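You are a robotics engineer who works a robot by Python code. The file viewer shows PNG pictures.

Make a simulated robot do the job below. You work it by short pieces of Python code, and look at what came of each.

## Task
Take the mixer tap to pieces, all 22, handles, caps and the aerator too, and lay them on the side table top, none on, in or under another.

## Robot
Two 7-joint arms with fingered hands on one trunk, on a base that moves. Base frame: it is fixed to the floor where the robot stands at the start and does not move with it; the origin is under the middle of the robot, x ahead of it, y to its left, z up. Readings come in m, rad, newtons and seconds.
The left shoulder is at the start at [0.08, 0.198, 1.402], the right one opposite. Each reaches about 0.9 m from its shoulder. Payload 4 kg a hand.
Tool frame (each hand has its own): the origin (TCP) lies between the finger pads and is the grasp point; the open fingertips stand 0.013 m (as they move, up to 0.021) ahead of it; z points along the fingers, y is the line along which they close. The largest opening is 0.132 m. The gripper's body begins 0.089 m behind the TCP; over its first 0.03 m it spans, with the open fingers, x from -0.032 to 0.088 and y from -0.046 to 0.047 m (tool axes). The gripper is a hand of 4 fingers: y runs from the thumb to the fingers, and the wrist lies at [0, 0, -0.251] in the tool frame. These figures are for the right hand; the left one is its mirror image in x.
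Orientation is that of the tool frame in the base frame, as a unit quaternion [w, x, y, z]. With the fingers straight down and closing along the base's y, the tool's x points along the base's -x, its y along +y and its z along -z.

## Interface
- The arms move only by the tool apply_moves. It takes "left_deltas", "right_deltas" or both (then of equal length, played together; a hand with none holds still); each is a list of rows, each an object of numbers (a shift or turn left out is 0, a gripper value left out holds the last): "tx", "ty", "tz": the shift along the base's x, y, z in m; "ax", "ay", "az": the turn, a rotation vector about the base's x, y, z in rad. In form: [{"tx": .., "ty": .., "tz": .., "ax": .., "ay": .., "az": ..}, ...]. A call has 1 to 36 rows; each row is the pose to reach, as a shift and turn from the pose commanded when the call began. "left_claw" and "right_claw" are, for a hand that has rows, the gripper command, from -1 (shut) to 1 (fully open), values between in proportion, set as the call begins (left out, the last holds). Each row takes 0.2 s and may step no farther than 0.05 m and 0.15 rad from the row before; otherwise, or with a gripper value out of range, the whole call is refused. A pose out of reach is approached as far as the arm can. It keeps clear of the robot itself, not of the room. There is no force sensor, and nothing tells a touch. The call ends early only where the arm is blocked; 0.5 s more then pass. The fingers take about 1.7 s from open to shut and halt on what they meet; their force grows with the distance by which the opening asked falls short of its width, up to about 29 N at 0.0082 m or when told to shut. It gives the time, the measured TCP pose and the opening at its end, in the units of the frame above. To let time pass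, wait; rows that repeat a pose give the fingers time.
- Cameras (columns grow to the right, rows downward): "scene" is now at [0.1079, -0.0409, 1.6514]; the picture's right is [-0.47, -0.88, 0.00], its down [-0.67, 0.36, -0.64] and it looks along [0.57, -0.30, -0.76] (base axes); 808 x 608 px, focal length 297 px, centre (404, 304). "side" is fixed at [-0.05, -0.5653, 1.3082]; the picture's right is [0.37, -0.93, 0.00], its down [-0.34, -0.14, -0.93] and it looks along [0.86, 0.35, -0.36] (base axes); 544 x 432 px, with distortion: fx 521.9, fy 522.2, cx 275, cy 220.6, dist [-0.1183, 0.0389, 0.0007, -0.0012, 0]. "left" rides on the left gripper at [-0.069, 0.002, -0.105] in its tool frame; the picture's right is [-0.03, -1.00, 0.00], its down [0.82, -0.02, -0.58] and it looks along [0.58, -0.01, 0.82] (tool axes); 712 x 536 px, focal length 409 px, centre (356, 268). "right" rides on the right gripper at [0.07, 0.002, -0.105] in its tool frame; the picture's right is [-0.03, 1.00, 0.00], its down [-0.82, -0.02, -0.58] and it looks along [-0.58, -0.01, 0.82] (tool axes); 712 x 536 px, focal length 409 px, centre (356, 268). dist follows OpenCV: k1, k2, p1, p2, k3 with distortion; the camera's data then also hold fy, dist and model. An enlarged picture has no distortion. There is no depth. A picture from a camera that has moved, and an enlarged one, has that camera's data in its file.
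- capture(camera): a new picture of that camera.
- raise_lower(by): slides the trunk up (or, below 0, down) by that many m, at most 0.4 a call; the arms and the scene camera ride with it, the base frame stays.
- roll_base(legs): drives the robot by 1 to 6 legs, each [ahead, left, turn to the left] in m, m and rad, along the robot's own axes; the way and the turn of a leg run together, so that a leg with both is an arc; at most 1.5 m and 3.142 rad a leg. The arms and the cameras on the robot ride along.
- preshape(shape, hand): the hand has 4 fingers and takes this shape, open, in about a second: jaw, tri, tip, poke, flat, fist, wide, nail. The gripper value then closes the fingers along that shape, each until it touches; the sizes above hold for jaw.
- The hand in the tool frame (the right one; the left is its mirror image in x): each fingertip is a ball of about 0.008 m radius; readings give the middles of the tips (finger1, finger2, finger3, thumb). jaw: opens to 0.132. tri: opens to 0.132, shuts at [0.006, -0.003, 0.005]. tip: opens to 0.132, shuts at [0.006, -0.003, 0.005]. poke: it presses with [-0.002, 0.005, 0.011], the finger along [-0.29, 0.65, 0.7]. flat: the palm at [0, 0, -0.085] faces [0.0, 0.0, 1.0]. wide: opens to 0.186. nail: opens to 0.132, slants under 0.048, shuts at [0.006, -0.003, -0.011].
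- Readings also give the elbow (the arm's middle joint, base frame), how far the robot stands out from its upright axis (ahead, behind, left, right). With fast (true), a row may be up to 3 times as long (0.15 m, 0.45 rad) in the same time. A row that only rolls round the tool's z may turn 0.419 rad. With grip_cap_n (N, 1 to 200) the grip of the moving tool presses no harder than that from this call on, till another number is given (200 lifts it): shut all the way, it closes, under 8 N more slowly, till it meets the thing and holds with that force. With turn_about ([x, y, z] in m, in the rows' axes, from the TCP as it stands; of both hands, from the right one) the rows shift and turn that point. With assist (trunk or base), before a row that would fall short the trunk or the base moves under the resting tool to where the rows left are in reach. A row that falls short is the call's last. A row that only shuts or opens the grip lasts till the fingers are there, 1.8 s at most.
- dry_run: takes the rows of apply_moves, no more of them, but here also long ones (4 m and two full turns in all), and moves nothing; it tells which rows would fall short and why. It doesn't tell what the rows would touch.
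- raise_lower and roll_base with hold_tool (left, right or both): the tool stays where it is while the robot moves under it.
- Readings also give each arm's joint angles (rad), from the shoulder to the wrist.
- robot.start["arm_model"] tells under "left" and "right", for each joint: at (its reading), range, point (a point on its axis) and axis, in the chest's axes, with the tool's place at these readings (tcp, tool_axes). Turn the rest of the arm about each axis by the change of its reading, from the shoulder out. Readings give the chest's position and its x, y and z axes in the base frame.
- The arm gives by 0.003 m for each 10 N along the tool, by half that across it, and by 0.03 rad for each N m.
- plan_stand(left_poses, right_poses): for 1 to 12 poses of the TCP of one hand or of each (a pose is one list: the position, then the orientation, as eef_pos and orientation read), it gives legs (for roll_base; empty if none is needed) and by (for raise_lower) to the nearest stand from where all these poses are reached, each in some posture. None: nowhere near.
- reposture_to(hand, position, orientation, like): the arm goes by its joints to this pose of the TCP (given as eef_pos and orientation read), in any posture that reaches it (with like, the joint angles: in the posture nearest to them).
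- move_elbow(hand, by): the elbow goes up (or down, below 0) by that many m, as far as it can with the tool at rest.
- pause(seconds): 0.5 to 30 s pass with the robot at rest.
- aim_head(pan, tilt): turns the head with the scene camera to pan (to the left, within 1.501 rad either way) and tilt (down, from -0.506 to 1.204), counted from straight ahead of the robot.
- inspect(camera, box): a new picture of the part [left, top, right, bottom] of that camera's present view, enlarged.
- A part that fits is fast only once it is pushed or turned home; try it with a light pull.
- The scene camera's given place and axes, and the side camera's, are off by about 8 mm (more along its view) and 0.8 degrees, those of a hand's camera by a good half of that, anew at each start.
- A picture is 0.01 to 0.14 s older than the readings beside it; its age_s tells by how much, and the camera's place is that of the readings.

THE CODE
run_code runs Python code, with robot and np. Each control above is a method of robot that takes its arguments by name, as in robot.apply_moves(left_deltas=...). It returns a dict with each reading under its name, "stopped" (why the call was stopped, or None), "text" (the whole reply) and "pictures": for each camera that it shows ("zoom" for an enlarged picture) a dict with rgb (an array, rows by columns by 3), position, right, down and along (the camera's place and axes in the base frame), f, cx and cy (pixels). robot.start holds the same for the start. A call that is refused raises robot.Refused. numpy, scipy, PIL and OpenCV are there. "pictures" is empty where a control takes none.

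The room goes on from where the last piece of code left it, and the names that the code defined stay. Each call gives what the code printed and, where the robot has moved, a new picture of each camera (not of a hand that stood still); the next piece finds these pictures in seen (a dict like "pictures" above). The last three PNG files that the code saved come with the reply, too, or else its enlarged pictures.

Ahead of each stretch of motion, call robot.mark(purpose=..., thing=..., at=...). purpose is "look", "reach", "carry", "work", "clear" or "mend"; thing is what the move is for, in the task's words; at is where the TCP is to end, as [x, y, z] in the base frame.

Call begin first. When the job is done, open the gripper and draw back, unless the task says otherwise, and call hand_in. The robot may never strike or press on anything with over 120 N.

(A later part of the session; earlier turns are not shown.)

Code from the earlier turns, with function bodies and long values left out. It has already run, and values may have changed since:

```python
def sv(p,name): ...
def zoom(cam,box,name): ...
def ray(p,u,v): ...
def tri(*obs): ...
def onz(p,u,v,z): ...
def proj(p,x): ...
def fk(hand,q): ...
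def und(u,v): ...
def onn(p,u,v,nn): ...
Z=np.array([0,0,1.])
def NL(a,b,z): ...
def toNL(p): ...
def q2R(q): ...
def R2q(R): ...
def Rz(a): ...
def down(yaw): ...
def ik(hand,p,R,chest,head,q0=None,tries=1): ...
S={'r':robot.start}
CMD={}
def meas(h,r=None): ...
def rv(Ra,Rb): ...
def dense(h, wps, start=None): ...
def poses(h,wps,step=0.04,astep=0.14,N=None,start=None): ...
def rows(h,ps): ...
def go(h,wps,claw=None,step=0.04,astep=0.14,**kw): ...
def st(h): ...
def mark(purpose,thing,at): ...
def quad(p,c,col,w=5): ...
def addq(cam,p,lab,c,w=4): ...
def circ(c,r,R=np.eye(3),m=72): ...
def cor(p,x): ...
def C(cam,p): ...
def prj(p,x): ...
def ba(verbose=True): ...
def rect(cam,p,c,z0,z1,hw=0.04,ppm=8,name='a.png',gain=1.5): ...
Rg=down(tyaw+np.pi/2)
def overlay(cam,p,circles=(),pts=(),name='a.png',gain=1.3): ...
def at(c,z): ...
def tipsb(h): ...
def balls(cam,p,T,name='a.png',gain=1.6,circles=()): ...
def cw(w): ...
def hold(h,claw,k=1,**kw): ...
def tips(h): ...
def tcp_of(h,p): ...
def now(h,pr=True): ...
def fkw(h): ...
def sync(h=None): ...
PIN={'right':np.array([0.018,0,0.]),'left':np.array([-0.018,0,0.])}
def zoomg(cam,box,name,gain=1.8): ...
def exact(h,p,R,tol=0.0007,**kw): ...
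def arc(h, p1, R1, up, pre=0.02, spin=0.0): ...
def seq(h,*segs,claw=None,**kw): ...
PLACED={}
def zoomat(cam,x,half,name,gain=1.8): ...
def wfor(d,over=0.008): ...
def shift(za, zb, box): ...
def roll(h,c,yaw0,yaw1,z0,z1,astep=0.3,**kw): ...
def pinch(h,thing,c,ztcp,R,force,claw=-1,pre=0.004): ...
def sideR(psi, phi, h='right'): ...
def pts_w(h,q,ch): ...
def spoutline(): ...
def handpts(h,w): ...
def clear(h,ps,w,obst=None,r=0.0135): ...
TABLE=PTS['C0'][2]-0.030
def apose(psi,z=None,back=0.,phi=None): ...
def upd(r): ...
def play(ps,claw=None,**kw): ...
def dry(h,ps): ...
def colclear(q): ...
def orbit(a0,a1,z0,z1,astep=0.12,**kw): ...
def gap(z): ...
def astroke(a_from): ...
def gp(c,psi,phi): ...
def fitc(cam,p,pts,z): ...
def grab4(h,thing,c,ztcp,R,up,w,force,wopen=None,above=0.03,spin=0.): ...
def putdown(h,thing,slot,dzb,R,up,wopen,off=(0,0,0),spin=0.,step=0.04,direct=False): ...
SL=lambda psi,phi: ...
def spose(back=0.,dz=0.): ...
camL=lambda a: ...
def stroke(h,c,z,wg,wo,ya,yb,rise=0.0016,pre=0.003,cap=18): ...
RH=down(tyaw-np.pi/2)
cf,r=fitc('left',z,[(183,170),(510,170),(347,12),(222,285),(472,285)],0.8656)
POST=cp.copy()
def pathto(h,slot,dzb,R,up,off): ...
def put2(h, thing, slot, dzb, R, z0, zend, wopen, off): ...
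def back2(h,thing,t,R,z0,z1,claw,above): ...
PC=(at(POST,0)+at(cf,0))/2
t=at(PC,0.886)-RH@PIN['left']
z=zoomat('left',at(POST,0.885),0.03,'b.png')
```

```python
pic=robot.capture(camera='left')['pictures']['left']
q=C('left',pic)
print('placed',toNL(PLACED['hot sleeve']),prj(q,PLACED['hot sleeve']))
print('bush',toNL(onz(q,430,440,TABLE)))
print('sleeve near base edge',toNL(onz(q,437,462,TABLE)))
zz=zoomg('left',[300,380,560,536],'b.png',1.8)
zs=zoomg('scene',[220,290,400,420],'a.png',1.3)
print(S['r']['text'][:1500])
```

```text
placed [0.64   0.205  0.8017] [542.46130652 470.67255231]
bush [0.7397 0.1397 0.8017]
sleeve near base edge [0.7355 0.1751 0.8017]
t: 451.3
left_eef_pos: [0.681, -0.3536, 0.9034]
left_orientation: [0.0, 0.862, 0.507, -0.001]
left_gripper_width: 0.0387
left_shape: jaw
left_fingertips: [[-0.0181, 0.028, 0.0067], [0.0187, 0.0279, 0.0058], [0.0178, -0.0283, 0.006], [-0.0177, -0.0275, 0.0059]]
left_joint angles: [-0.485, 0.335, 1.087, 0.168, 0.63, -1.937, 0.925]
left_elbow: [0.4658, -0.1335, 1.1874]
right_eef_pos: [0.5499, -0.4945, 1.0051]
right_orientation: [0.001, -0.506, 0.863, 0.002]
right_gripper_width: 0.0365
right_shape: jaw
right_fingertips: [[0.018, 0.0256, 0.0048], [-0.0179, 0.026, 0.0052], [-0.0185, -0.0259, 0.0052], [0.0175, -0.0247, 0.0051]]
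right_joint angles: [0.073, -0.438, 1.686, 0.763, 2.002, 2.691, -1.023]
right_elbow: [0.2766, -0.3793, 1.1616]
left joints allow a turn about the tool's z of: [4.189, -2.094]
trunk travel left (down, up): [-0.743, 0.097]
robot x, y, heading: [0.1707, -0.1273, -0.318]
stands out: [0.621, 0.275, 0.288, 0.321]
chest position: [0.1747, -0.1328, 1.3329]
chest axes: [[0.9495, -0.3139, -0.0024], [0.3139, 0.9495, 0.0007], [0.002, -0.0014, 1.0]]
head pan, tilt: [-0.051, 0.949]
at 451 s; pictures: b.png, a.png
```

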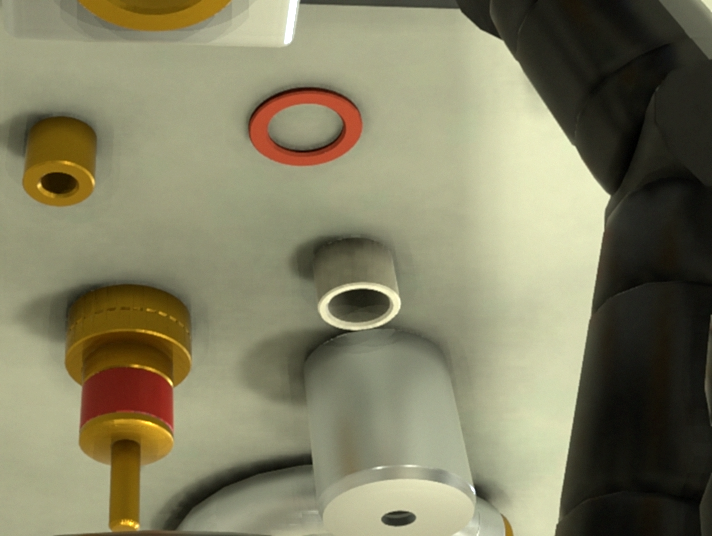

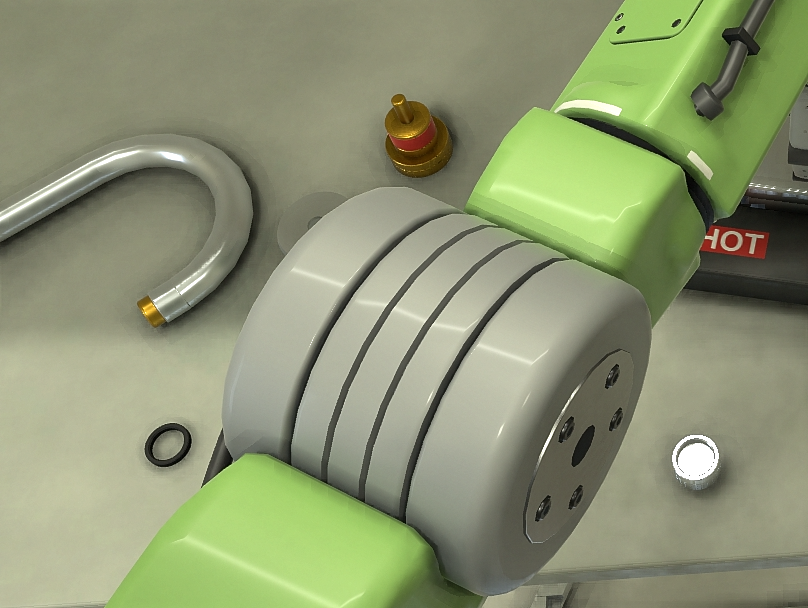

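```python
q=C('left',zz)
b=onz(q,378,330,TABLE);print('near base edge',toNL(b))
for h in (0.045,0.05,0.055,0.06,0.065): print(h,toNL(onz(q,398,517,TABLE+h)))
cb,r=fitc('left',z,[(246,272),(470,272),(357,165),(256,320),(463,320)],0.8865);print(cb,r,cb-at(PC,0.8865))
cb=(cb+at(PC,0.8865))/2
t=pinch('left','lower spout bush',cb,0.886,RH,8)
mark('work','lower spout bush',t+Z*0.055)
play({'left':[(t+Z*d,RH) for d in (0.003,0.009,0.018,0.03,0.043,0.055)]})
now('left');tips('left')
zoomat('left',at(cb,0.93),0.035,'b.png')
zs=zoomat('side',at(cb,0.895),0.05,'a.png')
```

```text
near base edge [0.7346 0.1732 0.8017]
0.045 [0.7369 0.2006 0.8467]
0.05 [0.7373 0.1885 0.8517]
0.055 [0.7377 0.1764 0.8567]
0.06 [0.738  0.1643 0.8617]
0.065 [0.7384 0.1522 0.8667]
[ 0.67227451 -0.36929373  0.8865    ] 0.012600446978814284 [-0.00031794  0.00037901  0.        ]
left now [ 0.6818 -0.3526  0.8866] dev mm [0.6 1.2 0.6] rot dev [-0.0002  0.001   0.0027]
 tips [[-0.0184, 0.0191, 0.0051], [0.0186, 0.009, 0.0056], [0.0177, -0.011, 0.0044], [-0.0174, -0.0192, 0.0062]]
left now [ 0.6818 -0.353   0.8861] dev mm [0.5 0.9 0.1] rot dev [-0.0008  0.001   0.0026]
left now [ 0.6816 -0.3525  0.9415] dev mm [0.3 1.4 0.5] rot dev [ 0.0005  0.0007 -0.0079]
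 tips [[-0.0182, 0.0181, 0.0048], [0.0179, 0.0042, 0.0049], [0.0183, -0.0082, 0.0054], [-0.0178, -0.0177, 0.0046]]
at 456 s; pictures: scene, left, side, b.png, a.png
```

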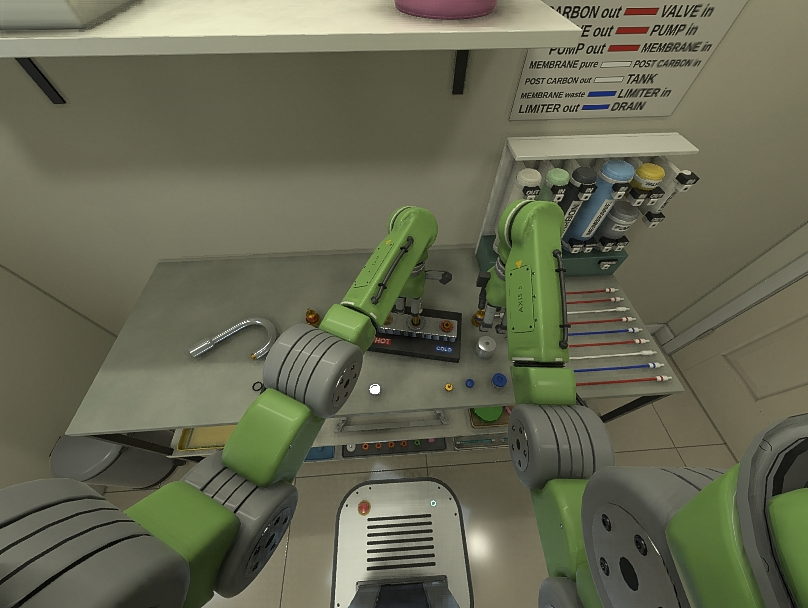

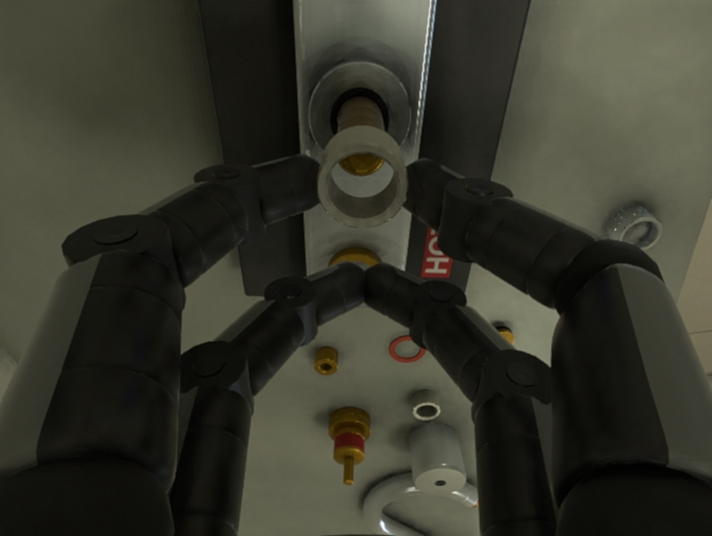

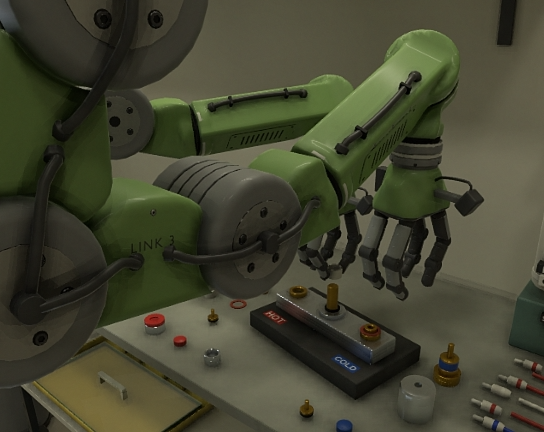

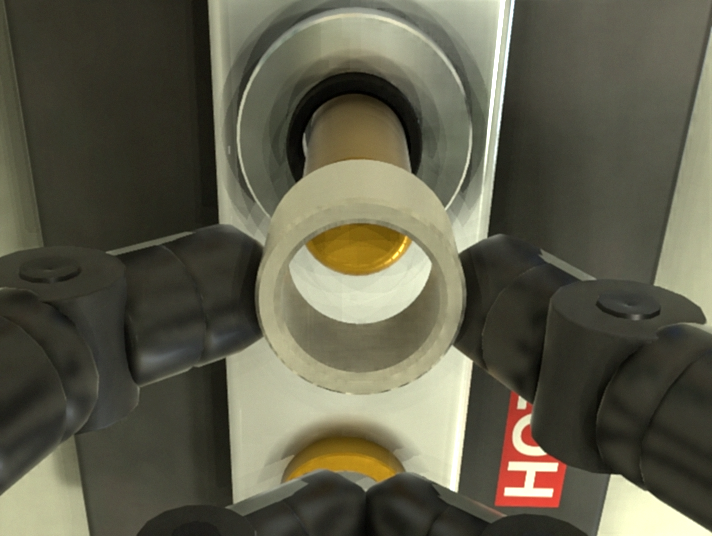

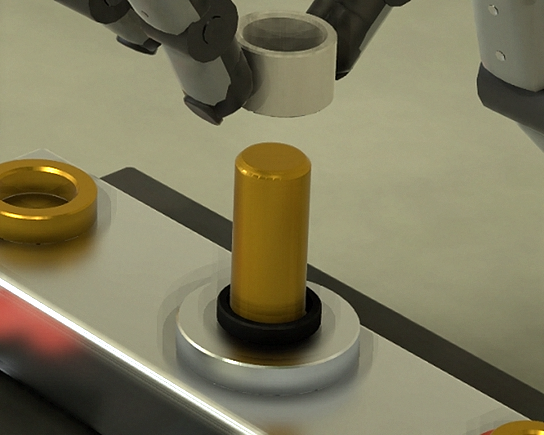

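```python
for s in [(0.875,-0.2),(0.89,-0.11),(0.875,0.06),(0.875,0.11),(0.60,-0.12),(0.645,-0.02)]:
    tgt,ps=pathto('left',NL(*s,TABLE),0.0155,RH,0.941,PIN['left'])
    r=robot.dry_run(left_deltas=rows('left',ps));print(s,len(ps),r['text'].split('\nt:')[0][:420])
sync('right')
for s in [(0.865,-0.27),(0.875,-0.2),(0.60,-0.16),(0.64,-0.03)]:
    tgt,ps=pathto('right',NL(*s,TABLE),0.0155,Rg,1.0,PIN['right'])
    r=robot.dry_run(right_deltas=rows('right',ps));print('R',s,len(ps),r['text'].split('\nt:')[0][:420])
```

```text
(0.875, -0.2) 7 left hand would fall short: row 3, 4, 5, 6, 7 (row 3: the arm is stretched; short by 0.006 m and 0.0 rad; no clear posture reaches the last pose from here; it does with the base 0.1 m ahead and 0.0 to the left and the trunk moved by -0.15; with assist the robot looks for a place from which the rows are in reach)
left fingertips at the last pose, as now bent (base frame): [[0.783, -0.472, 0.813], [0.789, -0.433, 0.813
(0.89, -0.11) 7 left hand would fall short: row 4, 5, 6, 7 (row 4: the arm is stretched; short by 0.017 m and 0.0 rad; the last pose is in reach with the trunk moved by -0.2 m; with assist the robot looks for a place from which the rows are in reach)
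left fingertips at the last pose, as now bent (base frame): [[0.826, -0.391, 0.813], [0.831, -0.353, 0.813], [0.821, -0.347, 0.813], [0.795, -0.373, 0.813]]
(0.875, 0.06) 9 every row is in reach
left fingertips at the last pose, as now bent (base frame): [[0.865, -0.225, 0.813], [0.87, -0.186, 0.813], [0.86, -0.18, 0.813], [0.833, -0.207, 0.813]]
(0.875, 0.11) 10 every row is in reach
left fingertips at the last pose, as now bent (base frame): [[0.88, -0.177, 0.813], [0.886, -0.139, 0.813], [0.875, -0.133, 0.813], [0.849, -0.159, 0.813]]
(0.6, -0.12) 7 every row is in reach
left fingertips at the last pose, as now bent (base frame): [[0.547, -0.31, 0.813], [0.553, -0.271, 0.813], [0.542, -0.265, 0.813], [0.516, -0.292, 0.813]]
(0.645, -0.02) 7 every row is in reach
left fingertips at the last pose, as now bent (base frame): [[0.621, -0.229, 0.813], [0.627, -0.191, 0.813], [0.616, -0.185, 0.813], [0.59, -0.211, 0.813]]
R (0.865, -0.27) 10 every row is in reach
right fingertips at the last pose, as now bent (base frame): [[0.714, -0.513, 0.813], [0.732, -0.482, 0.813], [0.777, -0.508, 0.813], [0.76, -0.539, 0.813]]
R (0.875, -0.2) 11 right hand would fall short: row 6, 7, 8, 9, 10, 11 (row 6: the arm would meet the other arm; short by 0.005 m and 0.0 rad; the last pose is in reach with the trunk moved by -0.05 m; with assist the robot looks for a place from which the rows are in reach)
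right fingertips at the last pose, as now bent (base frame): [[0.746, -0.45, 0.813], [0.763, -0.419, 0.813], [0.809, -0.444, 0.813], [0.791, -0.476, 0.813]]
R (0.6, -0.16) 9 every row is in reach
right fingertips at the last pose, as now bent (base frame): [[0.497, -0.326, 0.813], [0.515, -0.295, 0.813], [0.56, -0.32, 0.813], [0.542, -0.352, 0.813]]
R (0.64, -0.03) 12 right hand would fall short: row 5, 6, 7, 8, 9, 10, 11, 12 (row 5: the arm would meet the other arm; short by 0.037 m and 0.0 rad; another posture of the arm reaches the last pose; with assist the robot looks for a place from which the rows are in reach)
right fingertips at the last pose, as now bent (base frame): [[0.576, -0.215, 0.813], [0.593, -0.184, 0.813], [0.639, -0.209, 0.813], [0.621, -0.241, 0.813]]
at 456 s; pictures: scene, side
```

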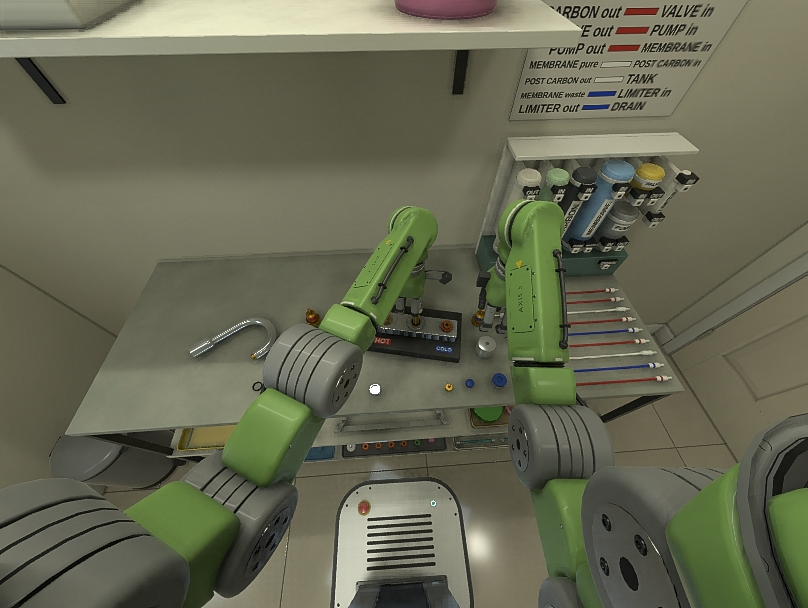

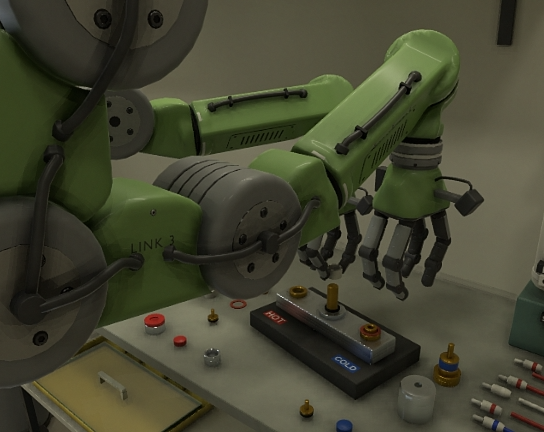

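```python
putdown('left','lower spout bush',NL(0.60,-0.10,TABLE),0.0155,RH,0.941,0.040,off=PIN['left'],step=0.03)
zoomat('left',NL(0.60,-0.10,TABLE+0.008),0.04,'c.png')
t=at(PC,0.8795)-RH@PIN['left']
mark('reach','lower O-ring',t)
go('left',arc('left',t+Z*0.016,RH,0.945),step=0.03);now('left')
z=zoomat('left',at(PC,0.875),0.03,'b.png')
zs=zoomat('side',at(PC,0.88),0.034,'a.png')
```

```text
left now [ 0.5475 -0.2659  0.818 ] dev mm [-1.7  0.3  0.8] rot dev [-0.0011 -0.007   0.0034]
 tips [[-0.0178, 0.0168, 0.0051], [0.0176, 0.0027, 0.0048], [0.0183, -0.0082, 0.0054], [-0.0184, -0.0169, 0.0049]]
left now [ 0.6813 -0.3542  0.8947] dev mm [-0.1 -0.2 -0.8] rot dev [0.0031 0.0043 0.0024]
at 463 s; pictures: scene, left, side, c.png, b.png, a.png
```

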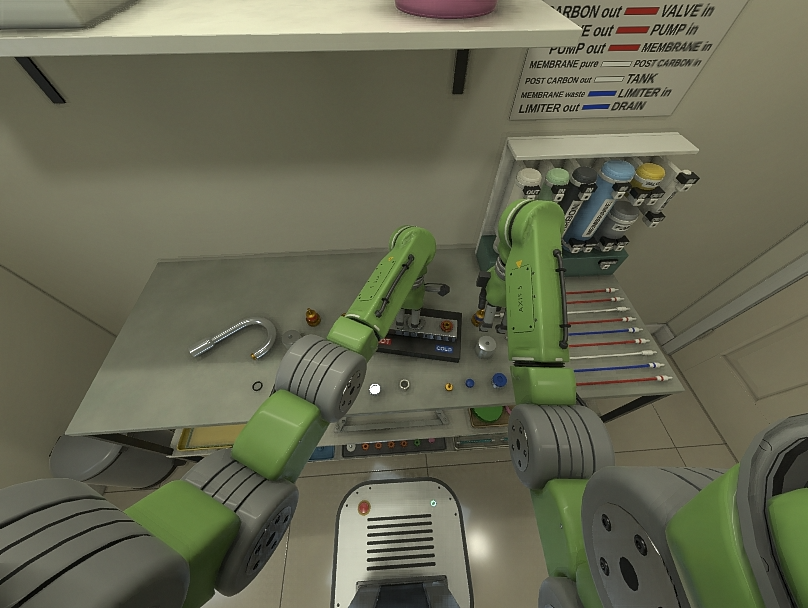

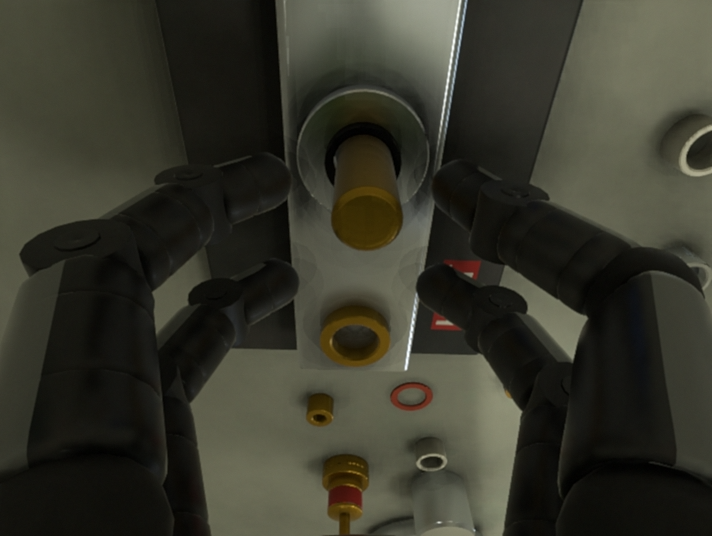

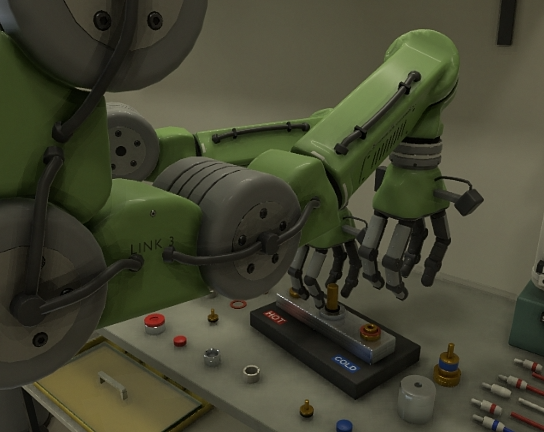

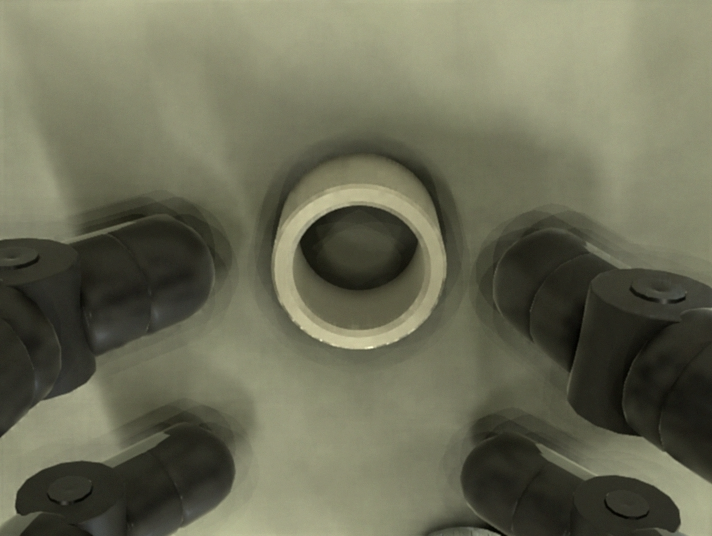

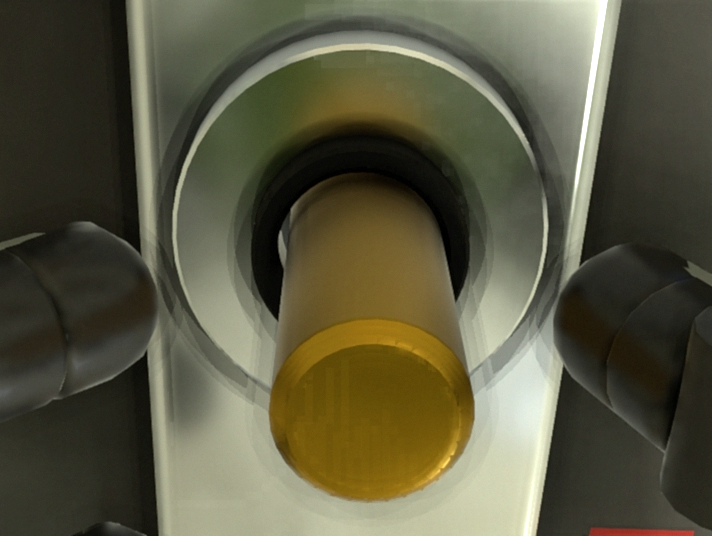

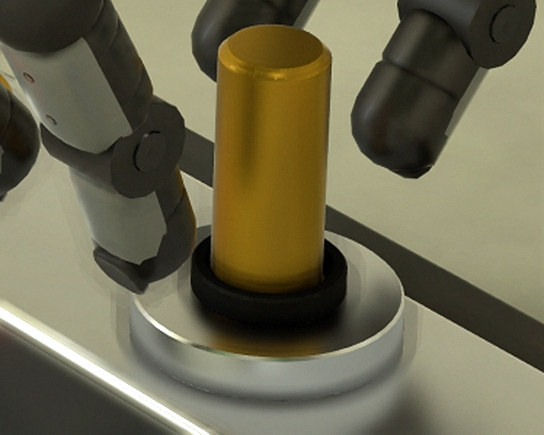

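```python
cr,r=fitc('left',z,[(251,245),(470,245),(360,148),(262,292),(461,292)],0.8703);print(cr,r,cr-at(PC,0.8703))
cr=(cr+at(PC,0.8703))/2
t=at(cr,0.8795)-RH@PIN['left']
sync('left')
play({'left':[(t+Z*0.012,RH),(t+Z*0.008,RH),(t+Z*0.004,RH)]},{'left':cw(0.031)})
sync('left');go('left',[(t,RH)]);now('left');tips('left')
hold('left',-1,grip_cap_n=5);now('left');tips('left')
z=zoomat('left',at(PC,0.872),0.03,'b.png')
zs=zoomat('side',at(PC,0.875),0.03,'a.png')
```

```text
[ 0.67237449 -0.36889902  0.8703    ] 0.012526949880459121 [-0.00021795  0.00077373  0.        ]
left now [ 0.6801 -0.3539  0.8806] dev mm [-1.2 -0.3  1.1] rot dev [ 0.0046 -0.0013  0.0041]
 tips [[-0.0189, 0.0243, 0.0054], [0.0178, 0.023, 0.005], [0.0181, -0.0244, 0.0056], [-0.0179, -0.0234, 0.0061]]
left now [ 0.6798 -0.3539  0.8807] dev mm [-1.5 -0.2  1.2] rot dev [ 0.0038 -0.001   0.0032]
 tips [[-0.0177, 0.0246, 0.0047], [0.0177, 0.0165, 0.0052], [0.0189, -0.0177, 0.0054], [-0.0183, -0.018, 0.0056]]
at 466 s; pictures: scene, left, side, b.png, a.png
```

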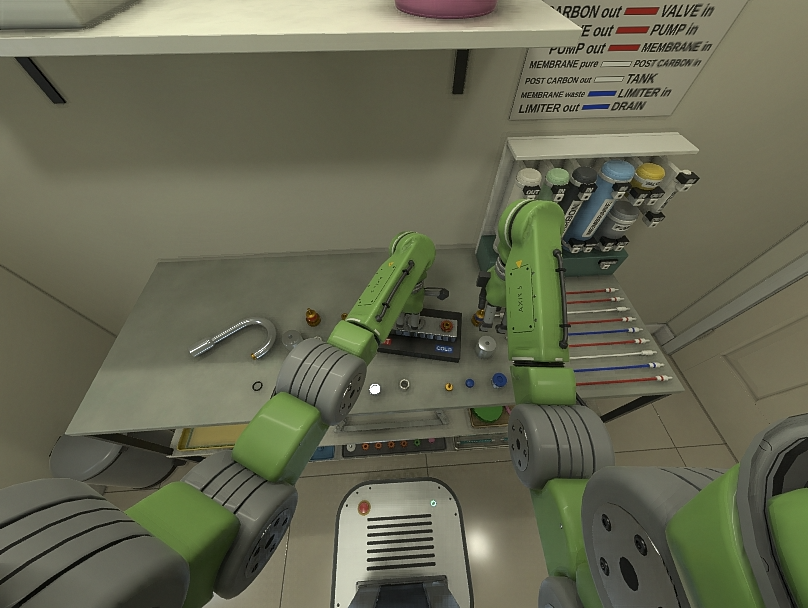

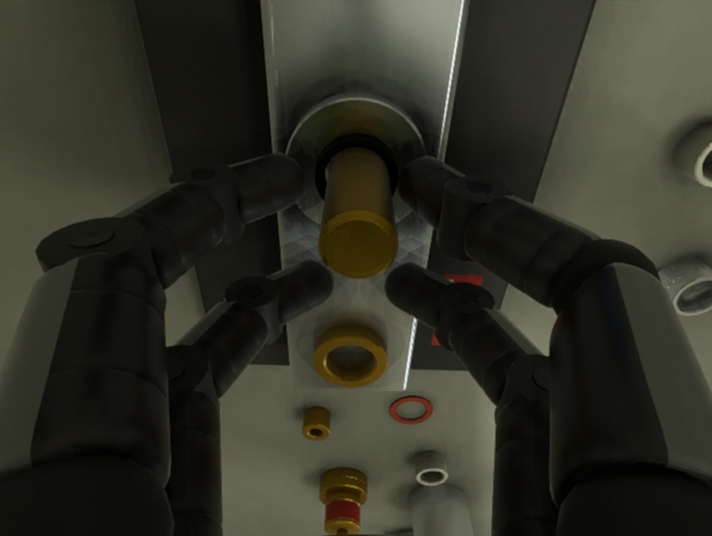

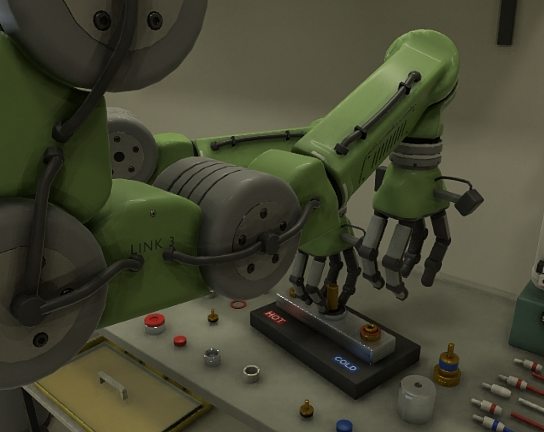

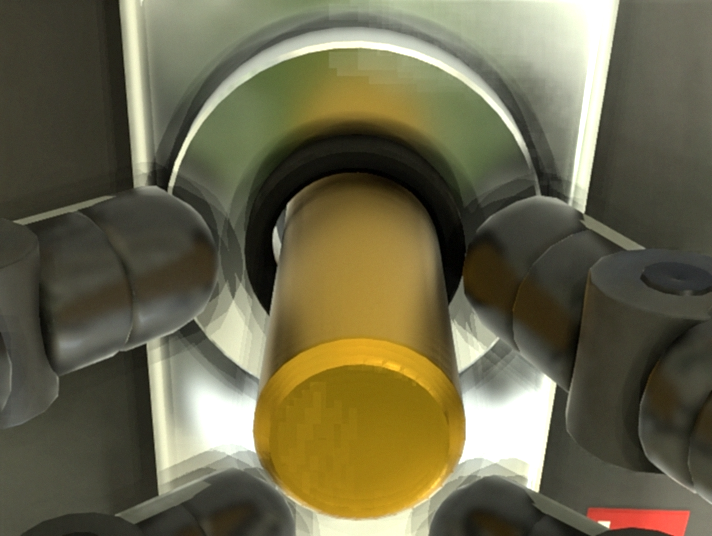

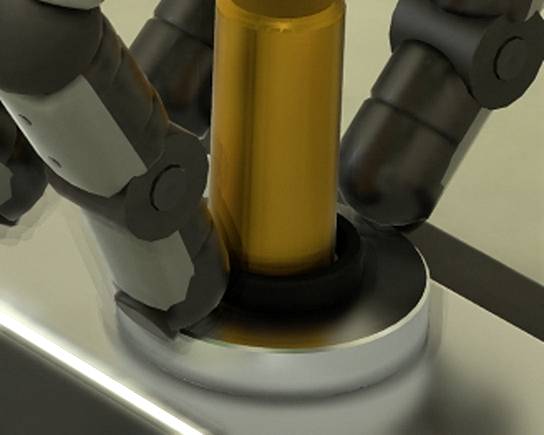

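```python
sync('left')
hold('left',-1,k=2,grip_cap_n=9);now('left');tips('left')
z=zoomat('left',at(PC,0.872),0.03,'b.png')
zs=zoomat('side',at(PC,0.875),0.03,'a.png')
```

```text
left now [ 0.6799 -0.3539  0.8806] dev mm [ 0.1 -0.  -0.1] rot dev [-0.      0.0002  0.    ]
 tips [[-0.0174, 0.0244, 0.0047], [0.018, 0.0056, 0.0047], [0.0177, -0.0064, 0.0049], [-0.0183, -0.018, 0.0056]]
at 466 s; pictures: scene, left, side, b.png, a.png
```

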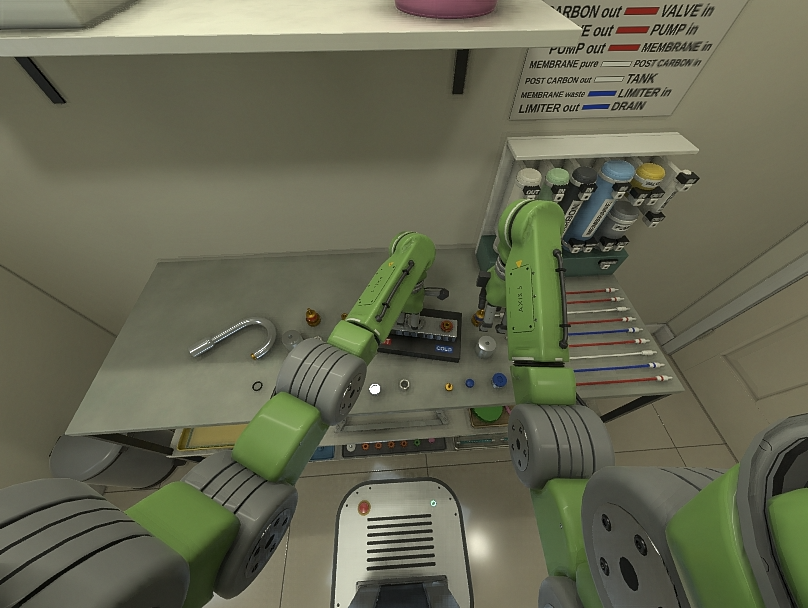

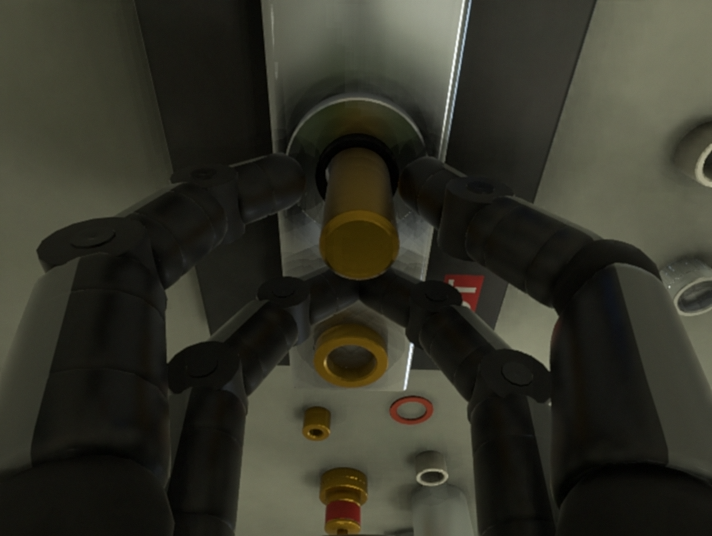

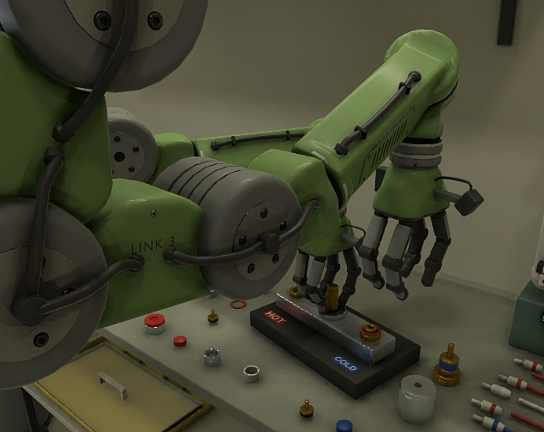

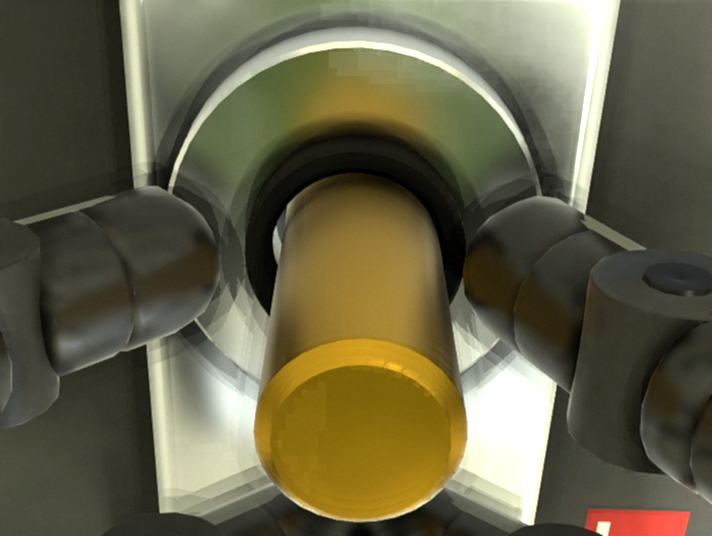

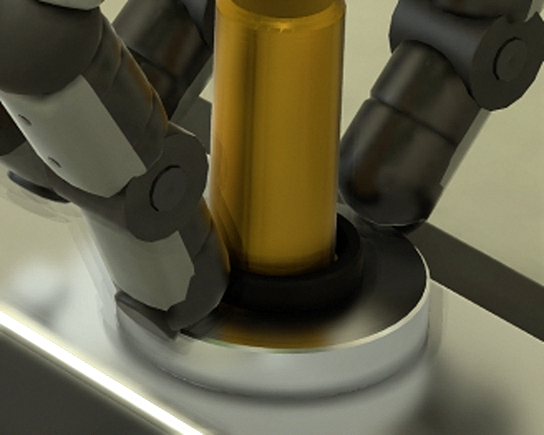

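```python
sync('left');p,R=CMD['left']
d=np.array([0.0006,0,0.0011])
play({'left':[(p+d*0.5,R),(p+d,R)]},grip_cap_n=6)
now('left');tips('left')
z=zoomat('left',at(PC,0.872),0.03,'b.png')
zs=zoomat('side',at(PC,0.875),0.03,'a.png')
```

```text
left now [ 0.6803 -0.354   0.8807] dev mm [-0.3 -0.1 -1. ] rot dev [ 0.0011  0.001  -0.0008]
 tips [[-0.0174, 0.0244, 0.0047], [0.0185, 0.0054, 0.0047], [0.0181, -0.0058, 0.0039], [-0.0192, -0.019, 0.0065]]
at 467 s; pictures: scene, side, b.png, a.png
```

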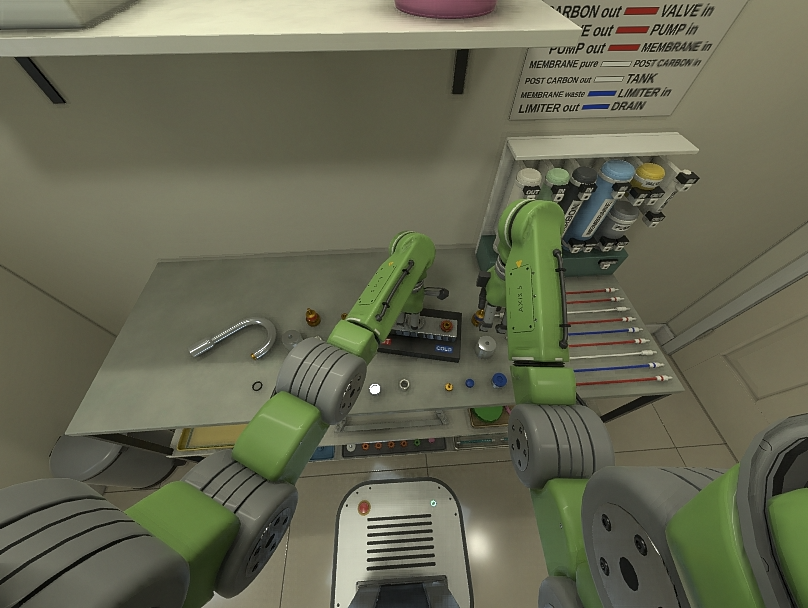

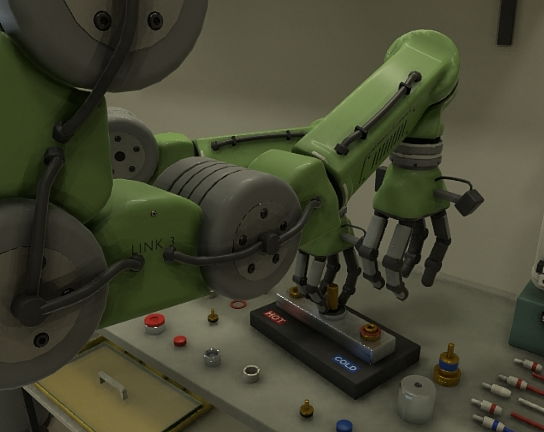

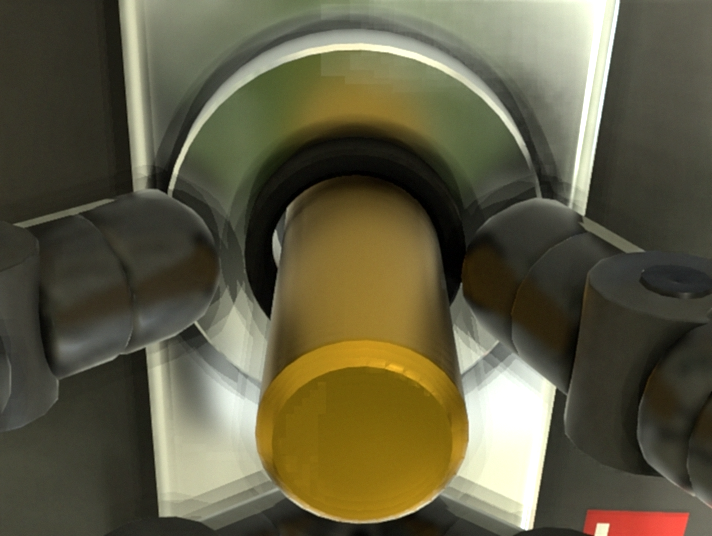

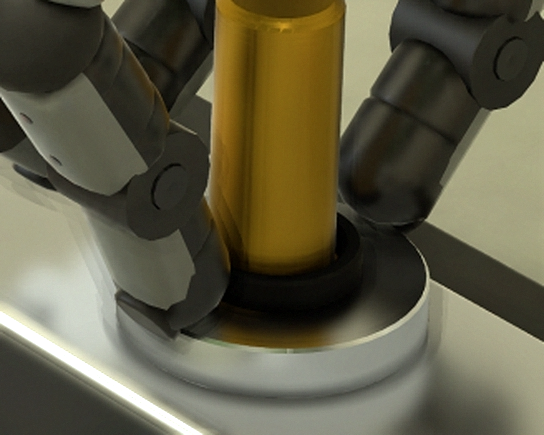

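```python
p,R=CMD['left']
d=np.array([0,0,0.0012])
play({'left':[(p+d*0.5,R),(p+d,R)]})
now('left');tips('left')
z=zoomat('left',at(PC,0.872),0.03,'b.png')
zs=zoomat('side',at(PC,0.875),0.03,'a.png')
```

```text
left now [ 0.6795 -0.3523  0.8821] dev mm [-1.   1.5 -0.7] rot dev [-0.0003 -0.0002  0.0019]
 tips [[-0.0174, 0.0244, 0.0047], [0.0185, 0.0054, 0.0047], [0.0181, -0.0058, 0.0039], [-0.02, -0.0177, 0.0067]]
at 468 s; pictures: scene, side, b.png, a.png
```

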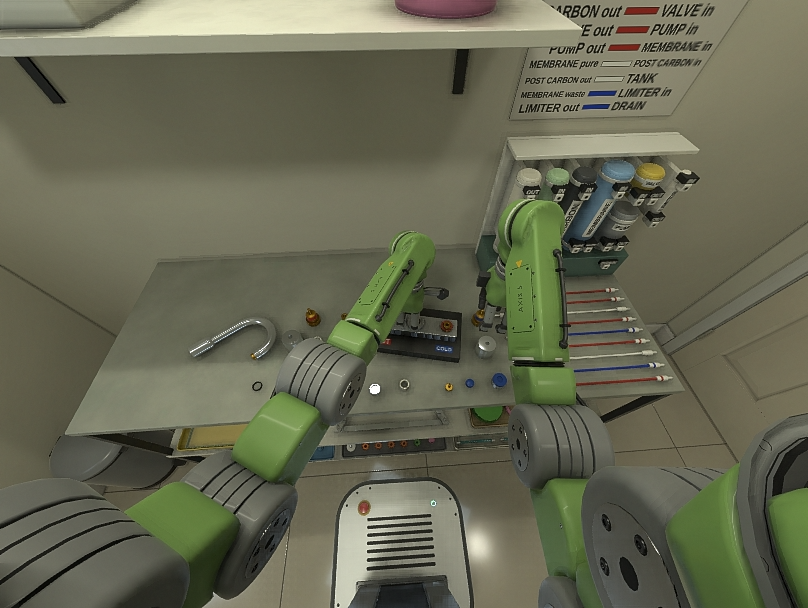

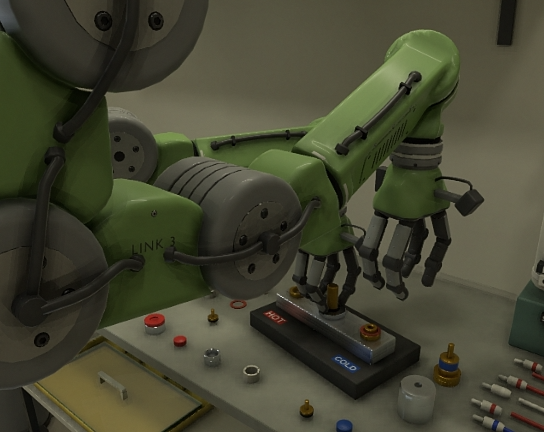

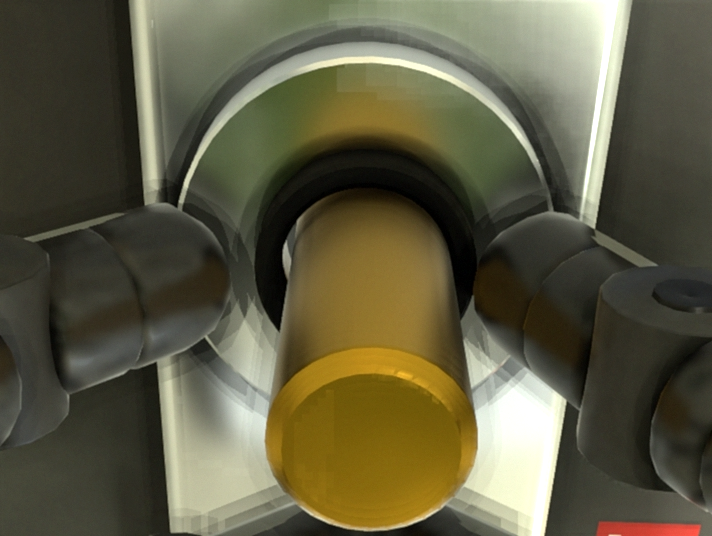

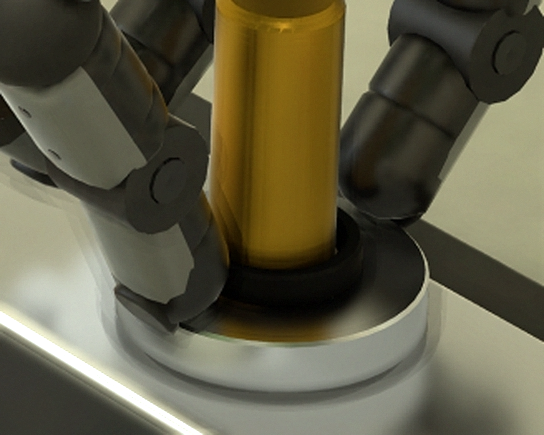

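```python
sync('left');p,R=CMD['left']
t=at(cr,0.8802)-RH@PIN['left']
mark('mend','lower O-ring',t)
play({'left':[(at(t,0.8828),RH)]},{'left':cw(0.036)});now('left');tips('left')
hold('left',cw(0.026));now('left');tips('left')
sync('left');go('left',[(t,RH)]);now('left');tips('left')
z=zoomat('left',at(PC,0.872),0.03,'b.png')
zs=zoomat('side',at(PC,0.875),0.03,'a.png')
```

```text
left now [ 0.6818 -0.3543  0.884 ] dev mm [ 0.4 -0.7  1.2] rot dev [-0.0042  0.0024 -0.007 ]
 tips [[-0.0181, 0.0257, 0.004], [0.0186, 0.0264, 0.0043], [0.0182, -0.0262, 0.0059], [-0.0186, -0.0264, 0.0048]]
left now [ 0.6814 -0.3556  0.8833] dev mm [ 0.  -1.9  0.5] rot dev [-0.0041  0.0008 -0.0055]
 tips [[-0.0181, 0.0202, 0.005], [0.0183, 0.0205, 0.0045], [0.0187, -0.02, 0.005], [-0.019, -0.0202, 0.0051]]
left now [ 0.6831 -0.352   0.8827] dev mm [1.8 1.6 2.5] rot dev [ 0.0038 -0.0028  0.0016]
 tips [[-0.0181, 0.0202, 0.005], [0.0178, 0.0211, 0.0053], [0.0174, -0.0208, 0.0052], [-0.0191, -0.0205, 0.005]]
at 471 s; pictures: scene, left, side, b.png, a.png
```

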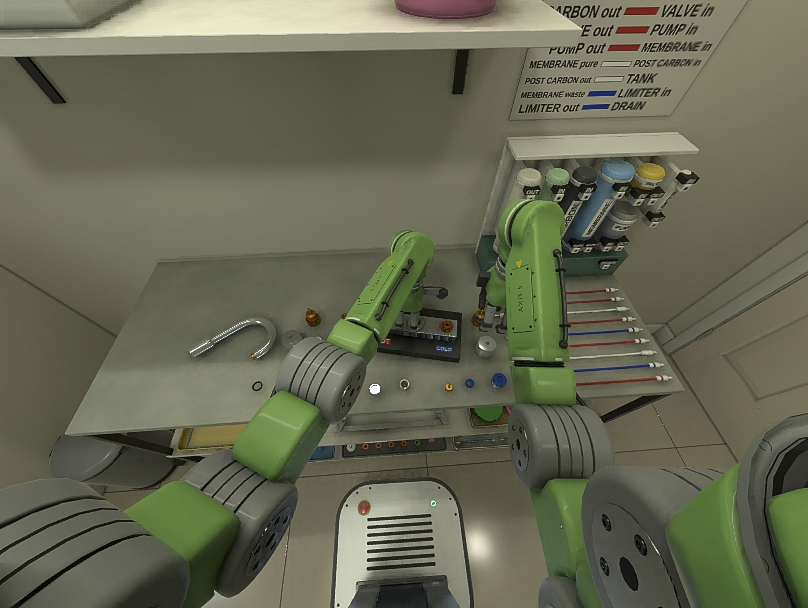

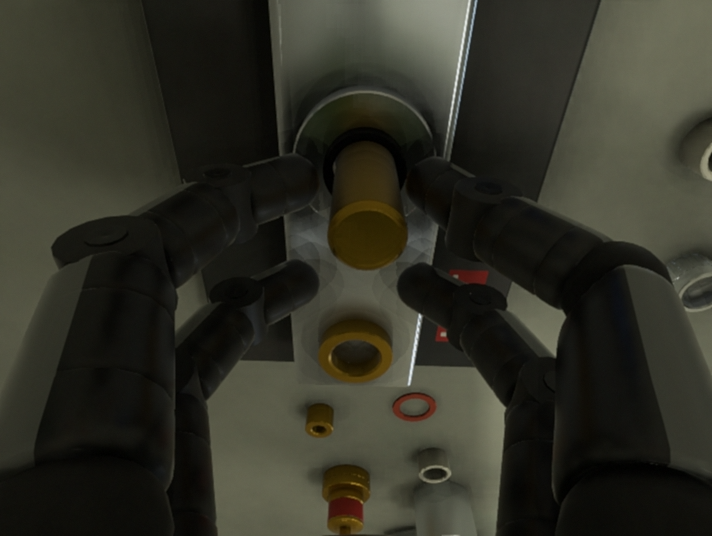

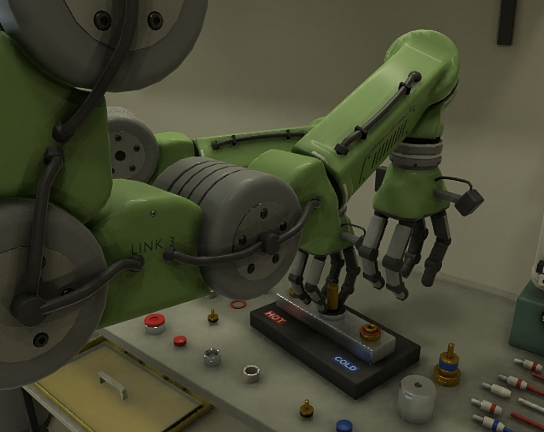

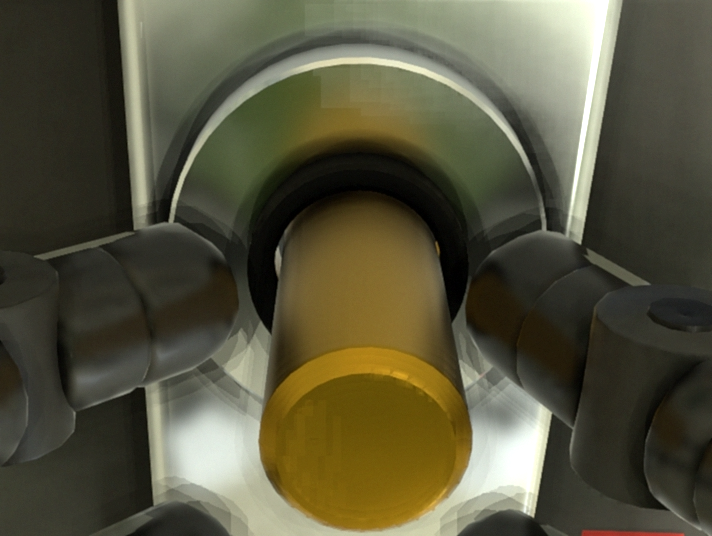

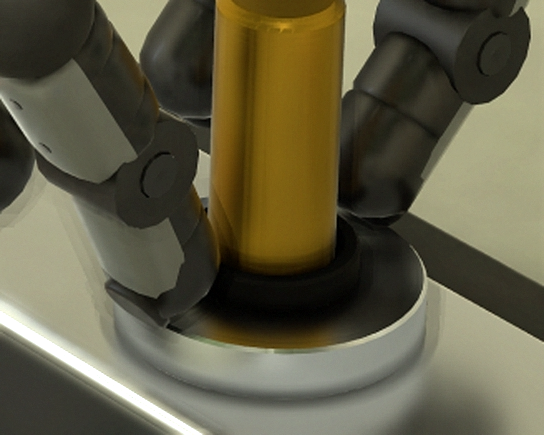

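```python
mark('reach','lower O-ring',t)
go('left',[(t+np.array([-0.0010,-0.0012,-0.0016]),RH)]);now('left');tips('left')
hold('left',-1,grip_cap_n=5);now('left');tips('left')
z=zoomat('left',at(PC,0.872),0.03,'b.png')
zs=zoomat('side',at(PC,0.875),0.03,'a.png')
```

```text
left now [ 0.6835 -0.3525  0.8813] dev mm [3.2 2.3 2.7] rot dev [ 0.0005 -0.0019  0.0047]
 tips [[-0.0181, 0.0202, 0.005], [0.0178, 0.0211, 0.0053], [0.0174, -0.0208, 0.0052], [-0.019, -0.021, 0.0065]]
left now [ 0.6825 -0.3558  0.8823] dev mm [ 2.2 -0.9  3.7] rot dev [-0.0001 -0.0047  0.0033]
 tips [[-0.0185, 0.0169, 0.0055], [0.0174, 0.0137, 0.0052], [0.0177, -0.0129, 0.0055], [-0.019, -0.021, 0.0065]]
at 472 s; pictures: scene, left, side, b.png, a.png
```

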